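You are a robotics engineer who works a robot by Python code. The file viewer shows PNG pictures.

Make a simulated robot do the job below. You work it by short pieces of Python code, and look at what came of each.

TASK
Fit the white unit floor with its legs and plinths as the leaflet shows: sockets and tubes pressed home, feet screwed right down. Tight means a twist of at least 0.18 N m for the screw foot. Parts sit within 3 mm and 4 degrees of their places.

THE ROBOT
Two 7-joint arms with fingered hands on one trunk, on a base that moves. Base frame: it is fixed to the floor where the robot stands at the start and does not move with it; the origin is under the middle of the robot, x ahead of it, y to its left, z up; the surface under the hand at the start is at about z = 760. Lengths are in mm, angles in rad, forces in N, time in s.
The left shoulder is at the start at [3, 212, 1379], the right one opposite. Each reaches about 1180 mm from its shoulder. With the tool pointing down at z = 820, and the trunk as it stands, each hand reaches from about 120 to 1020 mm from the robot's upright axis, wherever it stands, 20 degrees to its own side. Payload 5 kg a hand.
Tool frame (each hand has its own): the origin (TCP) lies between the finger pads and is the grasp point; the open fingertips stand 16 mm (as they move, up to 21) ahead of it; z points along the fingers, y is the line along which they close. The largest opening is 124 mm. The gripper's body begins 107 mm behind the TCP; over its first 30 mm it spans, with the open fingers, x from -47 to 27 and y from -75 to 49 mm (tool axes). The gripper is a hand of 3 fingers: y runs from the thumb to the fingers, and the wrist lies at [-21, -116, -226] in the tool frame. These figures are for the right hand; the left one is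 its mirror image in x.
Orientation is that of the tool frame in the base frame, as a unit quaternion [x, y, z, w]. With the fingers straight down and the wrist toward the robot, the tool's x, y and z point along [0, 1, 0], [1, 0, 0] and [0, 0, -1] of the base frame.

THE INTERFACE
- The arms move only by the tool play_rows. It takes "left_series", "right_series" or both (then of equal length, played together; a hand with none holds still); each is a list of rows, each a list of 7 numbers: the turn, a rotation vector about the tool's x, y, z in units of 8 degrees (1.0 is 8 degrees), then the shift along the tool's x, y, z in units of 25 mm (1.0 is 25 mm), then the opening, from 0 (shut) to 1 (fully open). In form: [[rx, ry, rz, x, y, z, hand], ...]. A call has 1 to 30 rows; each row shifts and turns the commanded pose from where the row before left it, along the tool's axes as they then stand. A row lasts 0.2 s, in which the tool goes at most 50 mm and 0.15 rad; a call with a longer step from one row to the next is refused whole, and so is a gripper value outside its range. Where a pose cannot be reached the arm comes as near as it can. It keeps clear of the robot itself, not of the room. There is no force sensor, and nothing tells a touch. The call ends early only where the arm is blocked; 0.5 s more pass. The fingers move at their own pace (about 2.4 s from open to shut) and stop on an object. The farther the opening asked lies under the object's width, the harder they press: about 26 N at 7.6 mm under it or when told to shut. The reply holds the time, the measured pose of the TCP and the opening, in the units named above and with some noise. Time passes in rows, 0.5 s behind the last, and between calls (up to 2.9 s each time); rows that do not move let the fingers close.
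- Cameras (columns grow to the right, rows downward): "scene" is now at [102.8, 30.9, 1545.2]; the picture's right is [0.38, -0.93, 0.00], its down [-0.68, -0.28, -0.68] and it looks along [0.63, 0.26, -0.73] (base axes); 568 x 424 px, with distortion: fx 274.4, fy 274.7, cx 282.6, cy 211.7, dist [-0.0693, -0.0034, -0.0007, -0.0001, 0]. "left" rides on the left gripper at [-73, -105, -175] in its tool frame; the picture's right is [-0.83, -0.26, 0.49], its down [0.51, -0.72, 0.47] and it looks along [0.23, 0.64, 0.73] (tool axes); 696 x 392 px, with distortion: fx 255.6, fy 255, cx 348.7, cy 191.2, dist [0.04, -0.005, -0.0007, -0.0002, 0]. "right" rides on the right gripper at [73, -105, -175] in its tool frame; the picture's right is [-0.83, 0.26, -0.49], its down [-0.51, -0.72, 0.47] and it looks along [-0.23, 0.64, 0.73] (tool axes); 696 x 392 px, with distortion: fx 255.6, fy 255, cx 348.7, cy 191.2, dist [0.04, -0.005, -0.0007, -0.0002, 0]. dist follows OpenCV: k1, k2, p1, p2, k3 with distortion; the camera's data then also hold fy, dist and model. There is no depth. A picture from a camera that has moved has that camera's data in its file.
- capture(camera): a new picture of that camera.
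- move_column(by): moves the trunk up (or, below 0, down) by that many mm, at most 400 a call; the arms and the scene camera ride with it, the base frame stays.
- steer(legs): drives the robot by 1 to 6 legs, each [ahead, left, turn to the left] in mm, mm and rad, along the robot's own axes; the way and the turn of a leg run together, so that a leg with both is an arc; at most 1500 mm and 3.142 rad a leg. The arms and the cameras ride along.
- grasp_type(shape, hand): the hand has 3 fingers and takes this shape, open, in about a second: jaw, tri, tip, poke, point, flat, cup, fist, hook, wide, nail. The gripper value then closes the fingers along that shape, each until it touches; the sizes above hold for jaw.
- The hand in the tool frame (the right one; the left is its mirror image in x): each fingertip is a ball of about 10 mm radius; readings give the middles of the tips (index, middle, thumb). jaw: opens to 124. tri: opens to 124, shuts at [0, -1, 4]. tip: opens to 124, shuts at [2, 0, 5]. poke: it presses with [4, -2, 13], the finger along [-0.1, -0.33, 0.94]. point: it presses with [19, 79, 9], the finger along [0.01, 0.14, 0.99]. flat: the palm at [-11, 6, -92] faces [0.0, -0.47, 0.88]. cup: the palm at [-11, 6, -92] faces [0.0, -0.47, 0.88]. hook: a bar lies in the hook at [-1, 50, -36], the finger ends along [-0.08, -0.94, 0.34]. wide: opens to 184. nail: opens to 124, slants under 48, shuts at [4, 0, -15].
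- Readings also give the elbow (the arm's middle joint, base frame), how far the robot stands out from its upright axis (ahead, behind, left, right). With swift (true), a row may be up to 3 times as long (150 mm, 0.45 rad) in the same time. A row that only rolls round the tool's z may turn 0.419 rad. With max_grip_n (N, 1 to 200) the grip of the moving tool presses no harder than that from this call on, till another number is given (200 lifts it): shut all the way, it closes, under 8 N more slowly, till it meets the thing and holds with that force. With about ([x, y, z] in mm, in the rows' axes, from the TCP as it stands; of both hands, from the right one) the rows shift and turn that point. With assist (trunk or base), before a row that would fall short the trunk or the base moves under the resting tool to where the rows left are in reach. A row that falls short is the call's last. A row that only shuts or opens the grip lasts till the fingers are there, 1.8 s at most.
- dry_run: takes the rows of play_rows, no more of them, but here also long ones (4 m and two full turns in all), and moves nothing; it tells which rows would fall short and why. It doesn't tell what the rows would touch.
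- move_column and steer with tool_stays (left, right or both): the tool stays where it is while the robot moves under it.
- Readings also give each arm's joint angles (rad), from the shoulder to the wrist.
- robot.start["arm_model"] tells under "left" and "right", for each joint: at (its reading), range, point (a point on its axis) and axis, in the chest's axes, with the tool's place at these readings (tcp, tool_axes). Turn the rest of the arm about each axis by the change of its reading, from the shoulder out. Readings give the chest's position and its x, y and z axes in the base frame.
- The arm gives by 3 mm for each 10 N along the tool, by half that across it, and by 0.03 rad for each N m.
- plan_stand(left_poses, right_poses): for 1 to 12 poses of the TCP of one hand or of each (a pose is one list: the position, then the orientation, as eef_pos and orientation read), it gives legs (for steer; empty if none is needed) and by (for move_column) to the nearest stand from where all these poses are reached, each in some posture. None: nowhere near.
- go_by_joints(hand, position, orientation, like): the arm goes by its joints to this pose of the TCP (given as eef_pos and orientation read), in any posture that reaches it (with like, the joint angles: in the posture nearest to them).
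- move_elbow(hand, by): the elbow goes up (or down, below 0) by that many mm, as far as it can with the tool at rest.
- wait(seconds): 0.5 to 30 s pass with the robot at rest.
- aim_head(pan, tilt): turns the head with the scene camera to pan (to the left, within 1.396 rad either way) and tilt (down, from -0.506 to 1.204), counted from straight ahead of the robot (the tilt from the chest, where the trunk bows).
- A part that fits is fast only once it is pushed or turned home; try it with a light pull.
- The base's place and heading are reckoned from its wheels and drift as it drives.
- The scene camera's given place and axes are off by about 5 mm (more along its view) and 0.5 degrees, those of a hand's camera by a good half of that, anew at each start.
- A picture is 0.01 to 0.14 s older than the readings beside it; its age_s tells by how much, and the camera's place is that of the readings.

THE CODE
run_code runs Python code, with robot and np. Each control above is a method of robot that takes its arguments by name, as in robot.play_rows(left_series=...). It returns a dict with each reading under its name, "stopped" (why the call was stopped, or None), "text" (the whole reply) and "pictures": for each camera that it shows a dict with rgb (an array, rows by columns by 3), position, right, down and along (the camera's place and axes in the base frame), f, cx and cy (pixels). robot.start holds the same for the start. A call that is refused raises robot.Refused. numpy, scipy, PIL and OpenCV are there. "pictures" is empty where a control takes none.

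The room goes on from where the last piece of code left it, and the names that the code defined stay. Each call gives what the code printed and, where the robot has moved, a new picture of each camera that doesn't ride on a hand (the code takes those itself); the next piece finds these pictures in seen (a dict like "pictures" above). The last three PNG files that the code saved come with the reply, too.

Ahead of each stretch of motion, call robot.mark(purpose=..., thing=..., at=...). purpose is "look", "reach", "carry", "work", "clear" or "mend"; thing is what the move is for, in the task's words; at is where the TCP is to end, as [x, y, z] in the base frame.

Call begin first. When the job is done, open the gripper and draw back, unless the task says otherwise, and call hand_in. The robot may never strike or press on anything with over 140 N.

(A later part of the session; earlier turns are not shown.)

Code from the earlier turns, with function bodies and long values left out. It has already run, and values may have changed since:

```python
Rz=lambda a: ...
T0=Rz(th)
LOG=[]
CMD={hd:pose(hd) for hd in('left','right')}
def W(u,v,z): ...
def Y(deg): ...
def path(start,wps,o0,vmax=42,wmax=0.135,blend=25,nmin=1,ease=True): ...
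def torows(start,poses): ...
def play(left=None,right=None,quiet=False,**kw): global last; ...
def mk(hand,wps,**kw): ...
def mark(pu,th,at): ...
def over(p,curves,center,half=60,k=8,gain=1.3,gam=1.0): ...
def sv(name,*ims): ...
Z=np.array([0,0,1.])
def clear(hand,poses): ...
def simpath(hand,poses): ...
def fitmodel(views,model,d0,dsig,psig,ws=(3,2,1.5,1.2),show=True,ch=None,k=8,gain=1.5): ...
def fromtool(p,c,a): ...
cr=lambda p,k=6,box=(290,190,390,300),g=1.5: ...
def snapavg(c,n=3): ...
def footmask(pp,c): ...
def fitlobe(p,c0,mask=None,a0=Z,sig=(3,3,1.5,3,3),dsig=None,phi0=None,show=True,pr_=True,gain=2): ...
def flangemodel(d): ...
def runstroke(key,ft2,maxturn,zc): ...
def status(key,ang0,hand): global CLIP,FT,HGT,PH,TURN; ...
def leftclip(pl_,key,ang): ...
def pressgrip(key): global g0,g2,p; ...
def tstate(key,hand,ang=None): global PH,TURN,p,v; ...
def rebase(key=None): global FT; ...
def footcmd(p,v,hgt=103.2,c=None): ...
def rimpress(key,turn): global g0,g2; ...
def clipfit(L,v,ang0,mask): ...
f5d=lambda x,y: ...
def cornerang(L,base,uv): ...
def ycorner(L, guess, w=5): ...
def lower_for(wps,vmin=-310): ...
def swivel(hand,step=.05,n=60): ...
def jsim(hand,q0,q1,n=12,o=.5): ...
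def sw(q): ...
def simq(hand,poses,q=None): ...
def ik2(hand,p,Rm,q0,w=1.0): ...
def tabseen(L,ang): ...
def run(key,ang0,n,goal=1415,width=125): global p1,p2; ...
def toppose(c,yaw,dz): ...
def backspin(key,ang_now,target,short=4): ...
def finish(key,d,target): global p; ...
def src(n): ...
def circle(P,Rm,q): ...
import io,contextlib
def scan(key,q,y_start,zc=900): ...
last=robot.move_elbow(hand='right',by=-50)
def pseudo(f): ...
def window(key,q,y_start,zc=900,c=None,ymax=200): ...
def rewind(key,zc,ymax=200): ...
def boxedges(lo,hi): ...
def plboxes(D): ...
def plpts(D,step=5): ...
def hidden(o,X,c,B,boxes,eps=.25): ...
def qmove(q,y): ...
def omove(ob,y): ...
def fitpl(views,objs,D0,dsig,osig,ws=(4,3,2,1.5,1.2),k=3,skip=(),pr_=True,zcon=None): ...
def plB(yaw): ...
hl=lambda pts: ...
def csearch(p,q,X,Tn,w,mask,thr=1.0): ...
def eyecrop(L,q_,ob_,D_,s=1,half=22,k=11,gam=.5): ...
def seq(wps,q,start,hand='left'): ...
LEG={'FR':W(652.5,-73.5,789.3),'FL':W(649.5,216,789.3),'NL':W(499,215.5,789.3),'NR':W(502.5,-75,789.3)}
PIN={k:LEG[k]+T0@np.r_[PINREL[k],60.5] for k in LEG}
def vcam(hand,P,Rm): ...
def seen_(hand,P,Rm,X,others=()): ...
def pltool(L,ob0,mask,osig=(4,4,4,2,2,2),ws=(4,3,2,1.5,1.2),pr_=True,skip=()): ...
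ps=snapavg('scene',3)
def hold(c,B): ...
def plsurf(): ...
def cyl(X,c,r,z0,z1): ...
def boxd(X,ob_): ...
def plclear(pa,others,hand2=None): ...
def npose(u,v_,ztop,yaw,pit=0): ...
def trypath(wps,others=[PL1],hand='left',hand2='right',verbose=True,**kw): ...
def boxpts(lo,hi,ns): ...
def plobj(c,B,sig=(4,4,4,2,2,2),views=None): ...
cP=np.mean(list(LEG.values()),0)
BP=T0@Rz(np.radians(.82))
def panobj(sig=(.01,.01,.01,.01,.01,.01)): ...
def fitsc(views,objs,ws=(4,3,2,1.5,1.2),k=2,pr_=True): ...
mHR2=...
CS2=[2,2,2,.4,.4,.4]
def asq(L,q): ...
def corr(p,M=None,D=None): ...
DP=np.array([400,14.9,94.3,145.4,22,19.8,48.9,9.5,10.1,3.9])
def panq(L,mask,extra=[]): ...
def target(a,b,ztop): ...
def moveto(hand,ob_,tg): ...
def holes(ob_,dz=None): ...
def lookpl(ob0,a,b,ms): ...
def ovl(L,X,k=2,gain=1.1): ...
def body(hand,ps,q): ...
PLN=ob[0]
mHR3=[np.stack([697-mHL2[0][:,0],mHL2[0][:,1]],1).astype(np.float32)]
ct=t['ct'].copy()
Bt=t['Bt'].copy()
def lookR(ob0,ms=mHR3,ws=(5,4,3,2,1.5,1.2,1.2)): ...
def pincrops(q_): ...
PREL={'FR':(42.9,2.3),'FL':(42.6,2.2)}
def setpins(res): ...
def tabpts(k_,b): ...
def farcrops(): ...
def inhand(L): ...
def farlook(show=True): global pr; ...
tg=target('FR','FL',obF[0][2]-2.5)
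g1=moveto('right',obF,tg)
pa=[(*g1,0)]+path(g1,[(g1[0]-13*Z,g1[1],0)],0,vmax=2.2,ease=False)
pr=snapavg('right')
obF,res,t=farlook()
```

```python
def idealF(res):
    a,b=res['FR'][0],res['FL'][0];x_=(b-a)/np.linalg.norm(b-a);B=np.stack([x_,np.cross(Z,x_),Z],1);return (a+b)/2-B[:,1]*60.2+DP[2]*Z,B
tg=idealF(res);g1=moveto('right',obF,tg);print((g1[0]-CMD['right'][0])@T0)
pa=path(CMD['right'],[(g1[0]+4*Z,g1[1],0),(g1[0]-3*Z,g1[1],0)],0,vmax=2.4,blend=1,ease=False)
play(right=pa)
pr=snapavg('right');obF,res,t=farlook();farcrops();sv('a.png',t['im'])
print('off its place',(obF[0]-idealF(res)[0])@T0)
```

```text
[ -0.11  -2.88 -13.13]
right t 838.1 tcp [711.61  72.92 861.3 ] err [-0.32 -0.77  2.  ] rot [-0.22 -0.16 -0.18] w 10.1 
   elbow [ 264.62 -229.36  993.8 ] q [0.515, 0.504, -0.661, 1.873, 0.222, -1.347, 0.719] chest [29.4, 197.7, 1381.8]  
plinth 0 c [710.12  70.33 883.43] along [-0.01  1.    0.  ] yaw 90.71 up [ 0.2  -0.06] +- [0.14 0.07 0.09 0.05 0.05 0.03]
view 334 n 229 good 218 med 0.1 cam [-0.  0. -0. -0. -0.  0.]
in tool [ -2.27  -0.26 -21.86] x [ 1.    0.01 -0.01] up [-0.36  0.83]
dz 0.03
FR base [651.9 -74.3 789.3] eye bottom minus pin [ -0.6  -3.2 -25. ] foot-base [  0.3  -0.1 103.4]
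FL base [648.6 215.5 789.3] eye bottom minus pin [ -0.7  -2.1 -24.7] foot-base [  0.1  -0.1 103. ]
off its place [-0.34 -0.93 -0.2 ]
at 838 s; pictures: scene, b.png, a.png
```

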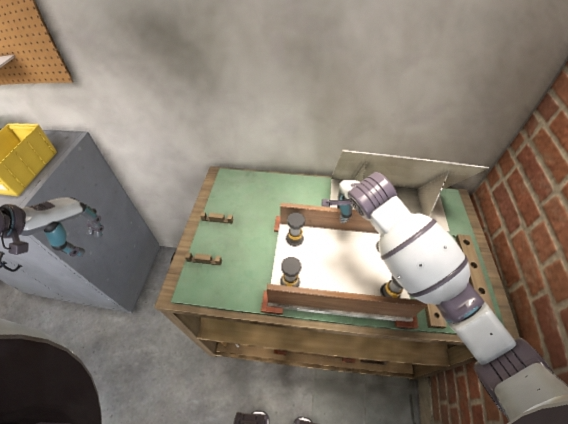

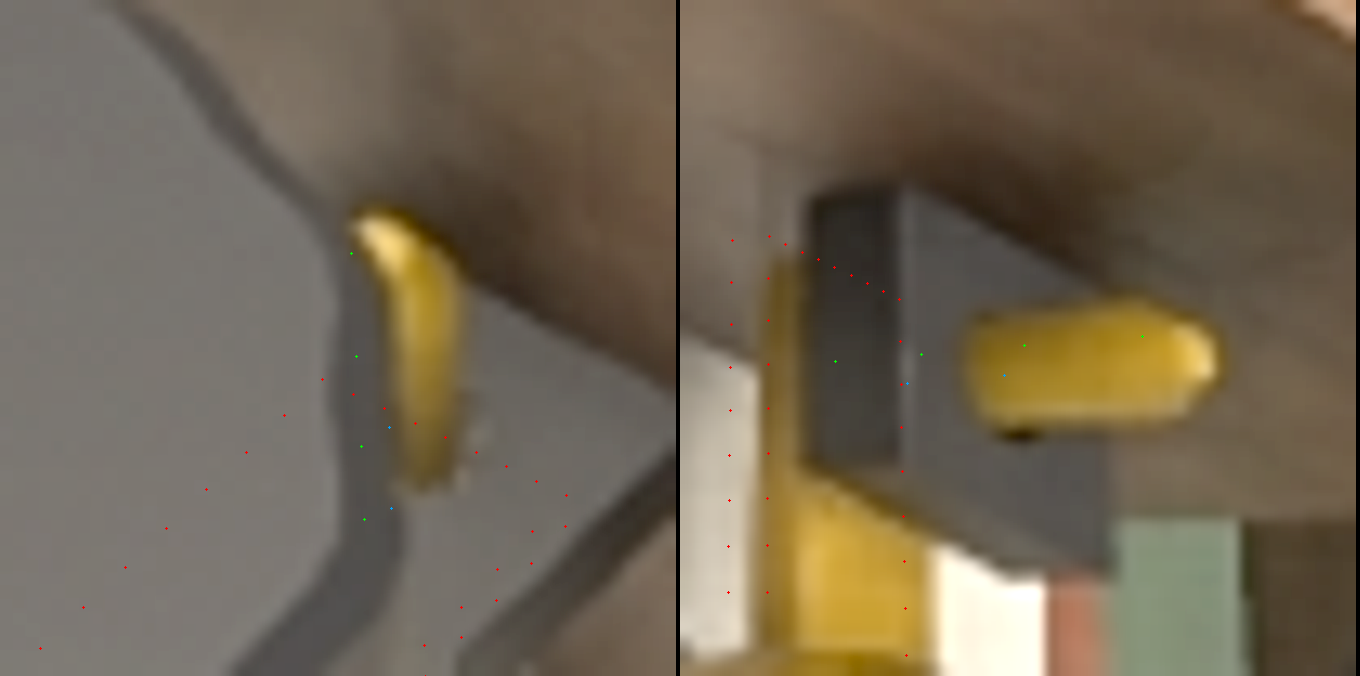

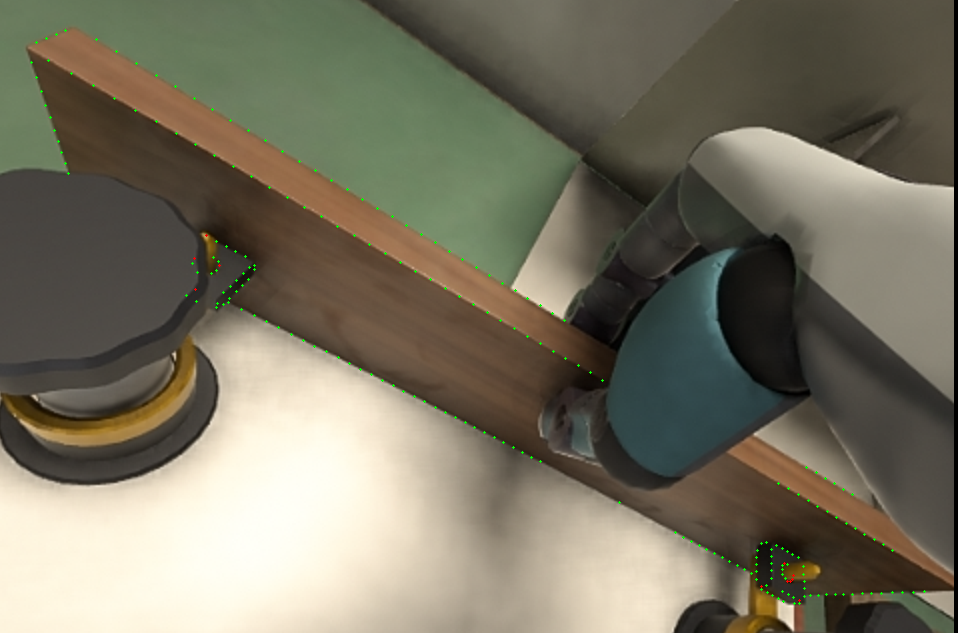

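```python
P0,R0=CMD['right'];park=(W(530,60,1030),Y(15),.6)
pa0=[(P0+2.3*Z,R0,0),(P0+2.3*Z,R0,.24)]
pa=path((P0+2.3*Z,R0),[(P0+52*Z,R0,.24),(W(660,70,945),Y(3),.3),park],.24,vmax=30,blend=8)
sm=simpath('right',pa);print(clear('right',pa),[(a[0]@T0).round() for a in pa[:4]],sm[:,8].min())
tx=robot.dry_run(right_series=torows(CMD['right'],pa))['text'];print(tx[:100])
assert sm[:,1].min()>-300 and clear('right',pa).min()>8 and 'every row is in reach' in tx
mark("clear","plinth",park[0])
play(right=pa0,quiet=True);assert last['right_width']>24
play(right=pa)
pr=snapavg('right',4);ps=snapavg('scene',4)
sv('a.png',cr(pr,2,(0,0,696,392),1.1));sv('b.png',cr(ps,6,(240,170,450,340),1.1))
```

```text
sim: elbow v -321.0 -231.0 z 997.0 1039.0 end elbow [ 222. -321. 1039.] q [ 0.45  0.72 -0.54  2.46  0.51 -1.65  0.69] err 0.0 stand 32.0
[ 42.  32.  41.  59.  82. 108. 129. 152. 177. 190.] [array([712.,  74., 876.]), array([712.,  74., 906.]), array([692.,  72., 924.]), array([667.,  70., 941.])] -1.6512671016787646
every row is in reach
right fingertips at the last pose, as now bent (base frame): [[528.0, 129.0, 1
Traceback (most recent call last):
  File "code280", line 7, in <module>
    assert sm[:,1].min()>-300 and clear('right',pa).min()>8 and 'every row is in reach' in tx
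           ^^^^^^^^^^^^^^^^^^^^^^^^^^^^^^^^^^^^^^^^^^^^^^^^^^^^^^^^^^^^^^^^^^^^^^^^^^^^^^^^^^
AssertionError
at 838 s; pictures: scene
```

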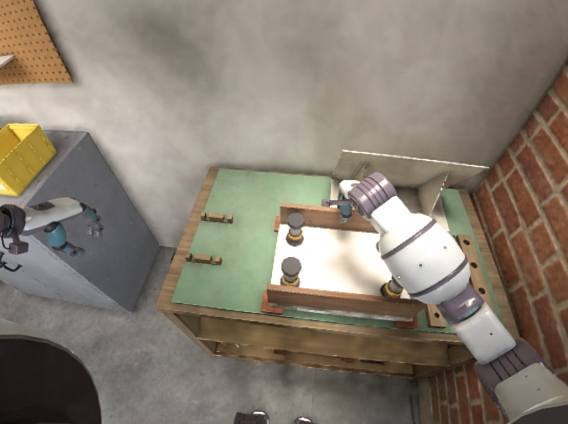

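```python
park=(W(545,70,1040),Y(-2),.6)
pa=path((P0+2.3*Z,R0),[(P0+54*Z,R0,.24),(W(660,72,950),Y(0),.3),park],.24,vmax=30,blend=8)
sm=simpath('right',pa);print(clear('right',pa),sm[:,8].min(),sm[:,6].max())
tx=robot.dry_run(right_series=torows(CMD['right'],pa))['text'];print(tx[:30])
assert sm[:,1].min()>-300 and clear('right',pa).min()>8 and 'every row is in reach' in tx
mark("clear","plinth",park[0])
play(right=pa0,quiet=True);assert last['right_width']>24
play(right=pa)
pr=snapavg('right',4);ps=snapavg('scene',4)
sv('a.png',cr(pr,2,(0,0,696,392),1.1));sv('b.png',cr(ps,6,(240,170,450,340),1.1))
```

```text
sim: elbow v -262.0 -231.0 z 997.0 1008.0 end elbow [ 252. -262. 1008.] q [ 0.5   0.58 -0.58  2.45  0.3  -1.89  0.87] err 0.0 stand 32.0
[ 42.  32.  38.  54.  76. 100. 119. 141. 164. 176.] -1.8902153382249094 2.447573095749524
every row is in reach
right fi
right t 842.2 tcp [ 544.75   69.39 1040.5 ] err [-0.25 -0.61  0.5 ] rot [ 0.16 -0.01 -0.05] w 70.3 
   elbow [ 252.05 -261.79 1008.9 ] q [0.503, 0.578, -0.576, 2.449, 0.304, -1.888, 0.869] chest [30.2, 197.9, 1381.6]
at 842 s; pictures: scene, a.png, b.png
```

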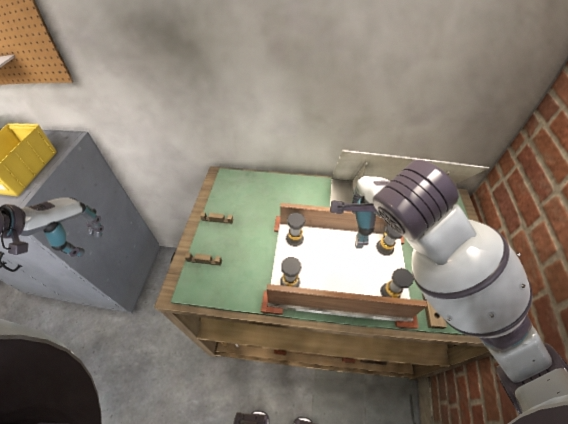

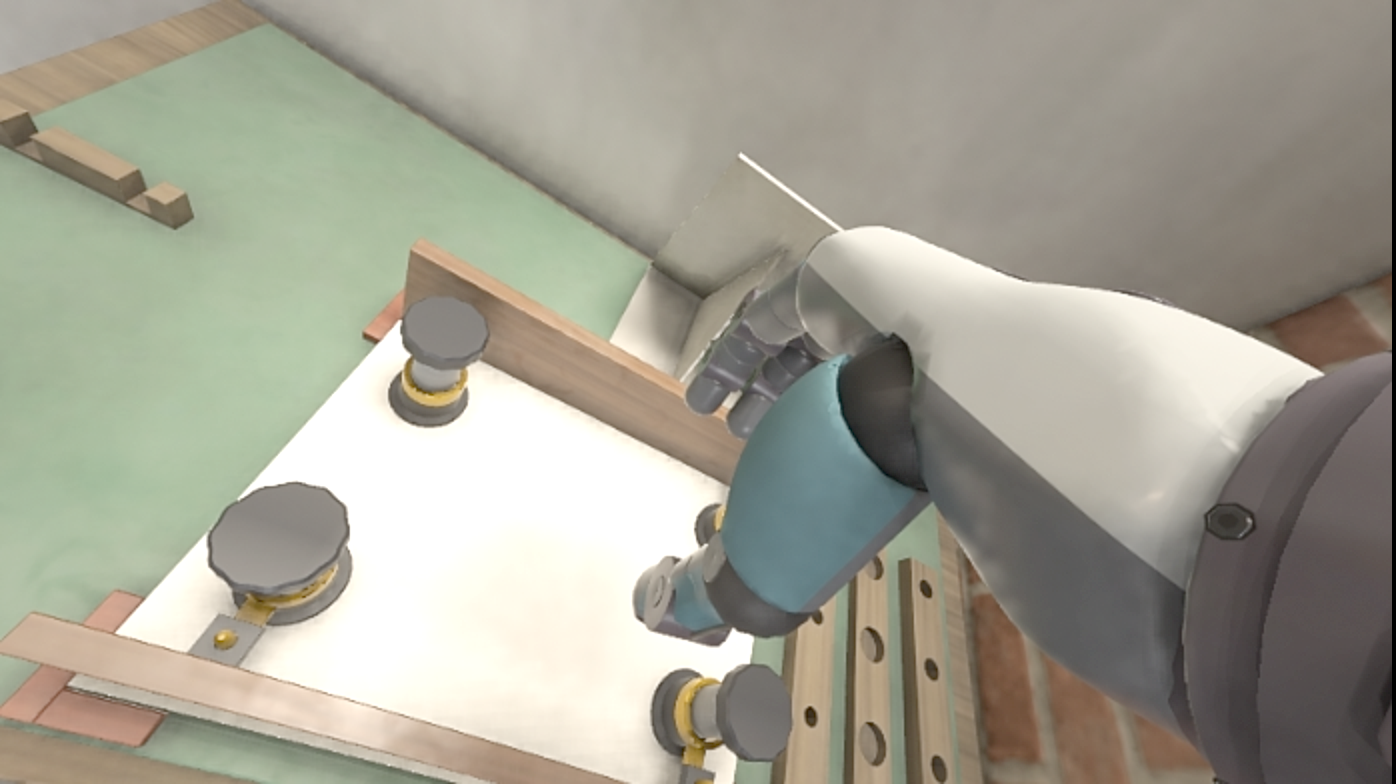

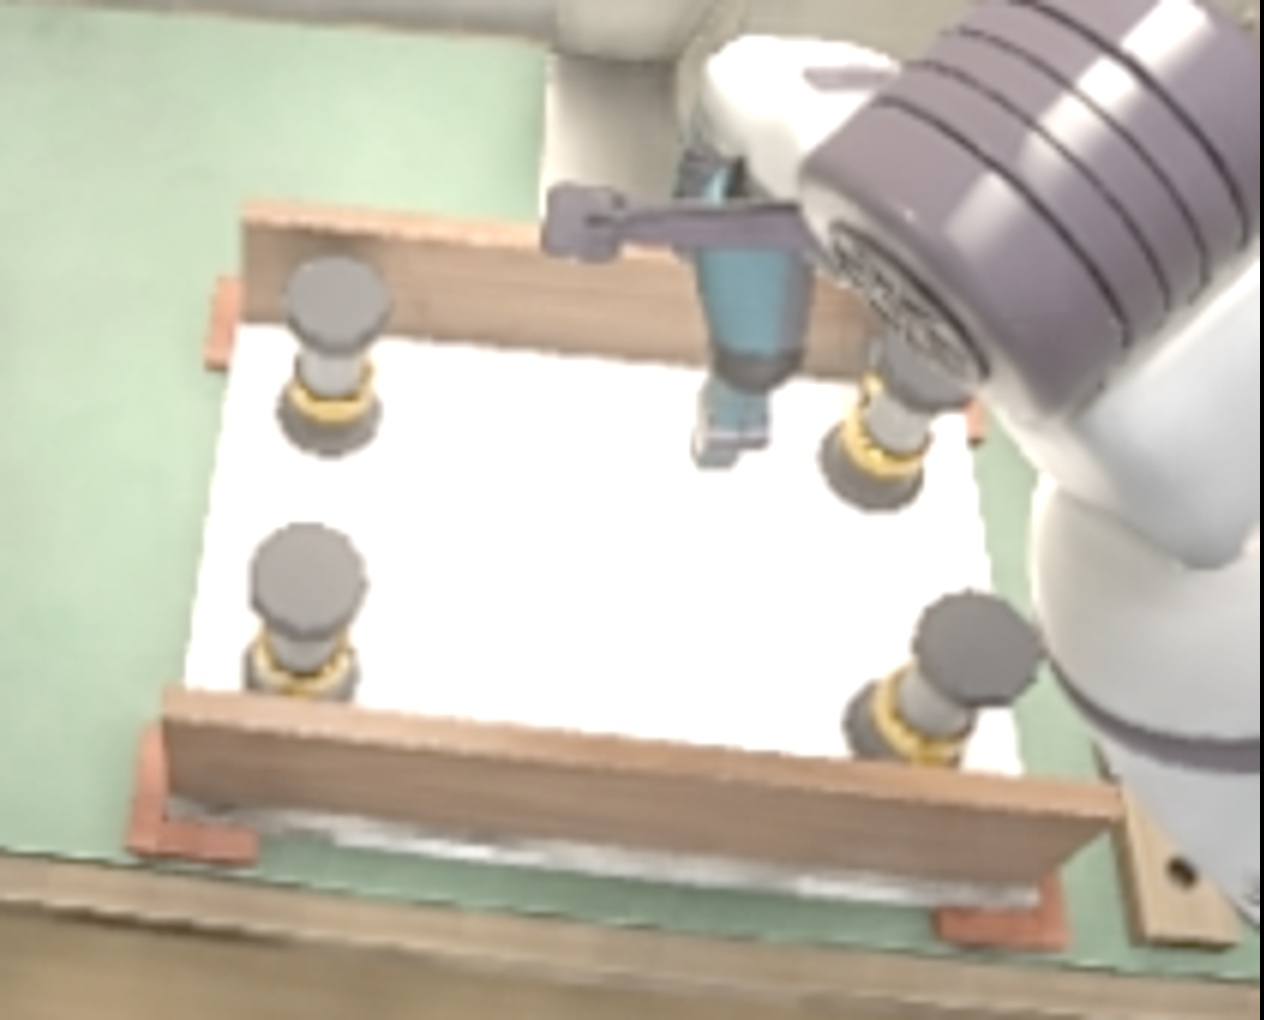

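```python
mS=[(np.array([(545,180),(690,140),(700,50),(900,0),(1264,0),(1264,940),(1110,780),(1030,640),(1030,480),(980,390),(810,370),(770,470),(690,470),(690,270),(540,265)],float)/6+[240,170]).astype(np.float32)]
mR=mHR2+[hl([(630,590),(680,555),(730,540),(760,640),(700,650),(640,630)]),hl([(685,400),(735,300),(800,260),(840,360),(745,440)])]
iF=(cP+BP@np.array([135.15,0,DP[2]]),plB(90.82));iN=(cP+BP@np.array([-135.15,0,DP[2]]),plB(270.82))
ob,qq,ims=fitsc([(pr,mR,CS2),(ps,mS,[6,6,6,.6,.6,.6])],[plobj(*iF,sig=(2,2,1,1,.5,1)),plobj(*PLN,sig=(2,2,1,1,.5,1)),panobj()],ws=(5,4,3,2,1.5,1.2))
print('far off',(ob[0][0]-iF[0])@T0,'near off',(ob[1][0]-iN[0])@T0)
Lq=asq(pr,qq[0])
for k_ in('FL','NL','NR'):
    with contextlib.redirect_stdout(io.StringIO()):
        d,rl,im=fitmodel([(Lq,LEG[k_],[footmask(Lq,np.r_[LEG[k_][:2],892.6])]+mR)],flangemodel,[0],np.array([.001]),np.array([4,4,.01,.01,.01]),ws=(5,3,2,1.5,1.2),k=6,gain=1,show=False);b=rl[0][0]
        r=fitlobe(Lq,b+103.2*Z,mR,sig=(2,2,.5,.5,.5),show=False)
    print(k_,(b@T0).round(1),'foot-base',((r['c']-b)@T0).round(1),r['n'])
sv('a.png',ims[0])
print([(i,L['cam'],round(L['st']['clock'])) for i,L in enumerate(LOG[:12])])
import os;print([f for f in os.listdir('.') if f.endswith('png')])
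```

```text
plinth c [709.45  70.85 884.03] yaw 90.88 up [-0.36 -0.12] +- [0.46 0.68 0.78 0.17 0.23 0.18]
plinth c [440.91  68.99 882.29] yaw -89.34 up [-0.19  0.04] +- [0.39 0.24 0.45 0.18 0.17 0.05]
panel c [575.87  70.75 789.3 ] yaw 0.82 up [-0.  0.] +- [0.01 0.01 0.01 0.01 0.01 0.01]
view 335 n 342 good 321 med 0.1 cam [ 1.89 -0.61  0.42  0.09  0.35  0.23]
view 336 n 462 good 450 med 0.11 cam [ 2.83 -1.84  0.5   0.13  0.23  0.14]
far off [-1.56 -1.83  0.43] near off [ 0.17  0.17 -1.31]
FL [649.  216.8 789.3] foot-base [  0.6  -0.2 102.1] 230
NL [498.9 214.5 789.3] foot-base [  0.8  -0.3 102.1] 229
NR [503.3 -75.6 789.3] foot-base [  0.7  -0.8 102.5] 237
[(0, 'scene', 5), (1, 'left', 5), (2, 'right', 5), (3, 'right', 10), (4, 'right', 10), (5, 'right', 10), (6, 'right', 10), (7, 'right', 10), (8, 'right', 10), (9, 'right', 10), (10, 'right', 10), (11, 'right', 10)]
['a.png', 'c.png', 'scene.png', 'left.png', 'b.png', 'right.png']
at 842 s; pictures: a.png
```

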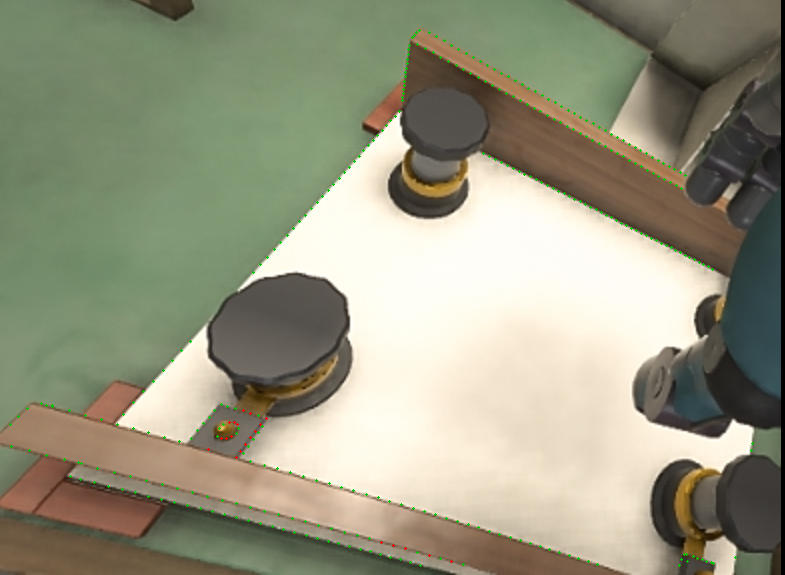

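```python
for i,L in enumerate(LOG[:22]): print(i,L['cam'],round(L['st']['clock']),(np.array(L['position'])@T0).round(),(np.array(L['along'])@T0).round(2))
sv('a.png',cr(LOG[3],2,(0,0,696,392),1.1))
```

```text
0 scene 5 [ 170.  201. 1539.] [ 0.62  0.08 -0.78]
1 left 5 [ 609.  557. 1217.] [ 0.64  0.23 -0.73]
2 right 5 [ 628.   26. 1260.] [ 0.64 -0.23 -0.73]
3 right 10 [ 940.  -70. 1265.] [-0.51 -0.18 -0.84]
4 right 10 [ 940.  -70. 1265.] [-0.51 -0.18 -0.84]
5 right 10 [ 940.  -70. 1265.] [-0.51 -0.18 -0.84]
6 right 10 [ 940.  -70. 1265.] [-0.51 -0.18 -0.84]
7 right 10 [ 940.  -70. 1265.] [-0.51 -0.18 -0.84]
8 right 10 [ 940.  -70. 1265.] [-0.51 -0.18 -0.84]
9 right 10 [ 940.  -70. 1265.] [-0.51 -0.18 -0.84]
10 right 10 [ 940.  -70. 1265.] [-0.51 -0.18 -0.84]
11 right 10 [ 940.  -70. 1265.] [-0.51 -0.18 -0.84]
12 right 10 [ 940.  -70. 1265.] [-0.51 -0.18 -0.84]
13 right 10 [ 940.  -70. 1265.] [-0.51 -0.18 -0.84]
14 right 10 [ 940.  -70. 1265.] [-0.51 -0.18 -0.84]
15 right 10 [ 940.  -70. 1265.] [-0.51 -0.18 -0.84]
16 right 10 [ 940.  -70. 1265.] [-0.51 -0.18 -0.84]
17 right 10 [ 940.  -70. 1265.] [-0.51 -0.18 -0.84]
18 right 10 [ 940.  -70. 1265.] [-0.51 -0.18 -0.84]
19 scene 10 [ 171.  203. 1539.] [ 0.62  0.08 -0.78]
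20 right 18 [ 479.  -85. 1139.] [ 0.64 -0.23 -0.73]
21 right 19 [ 513. -120. 1012.] [ 0.64 -0.23 -0.73]
at 842 s; pictures: a.png
```

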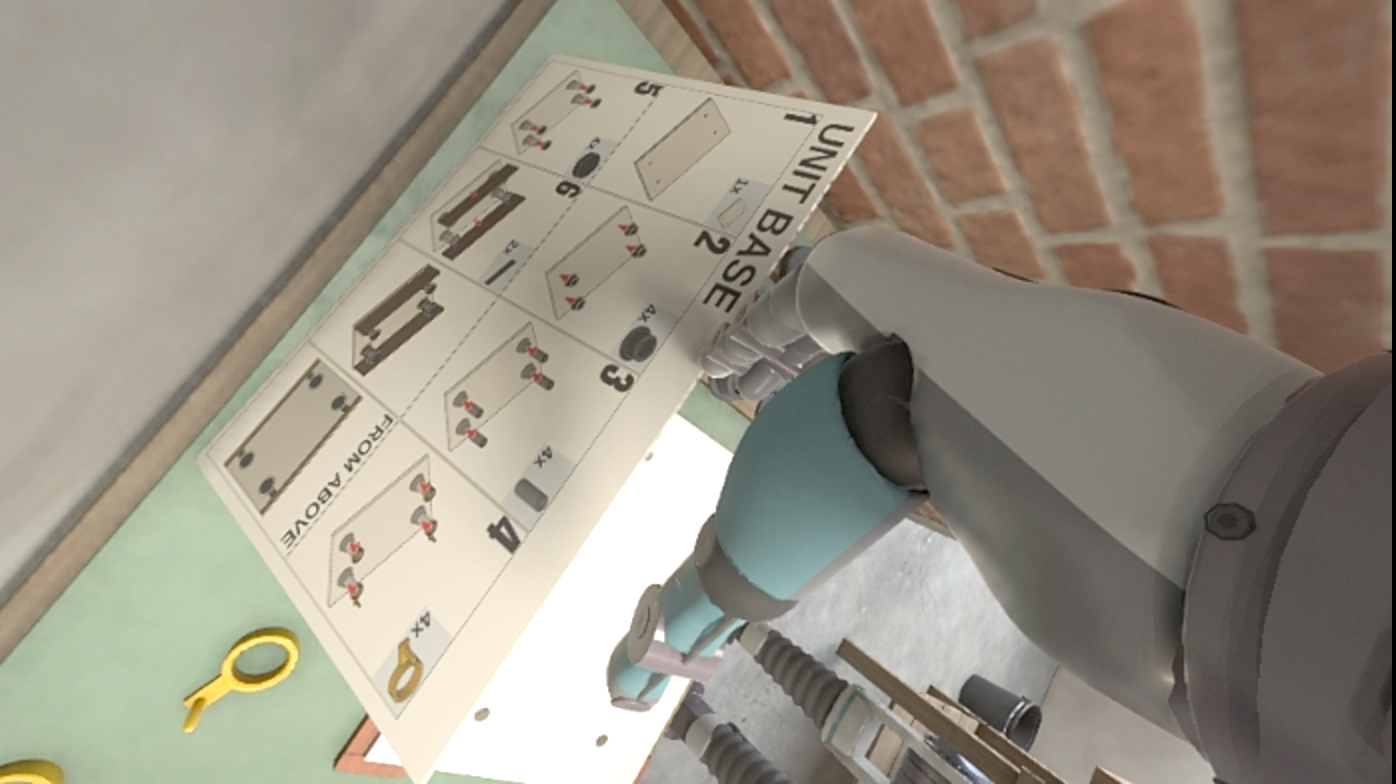

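Request:
hand_in()

```text
Handed in.
```

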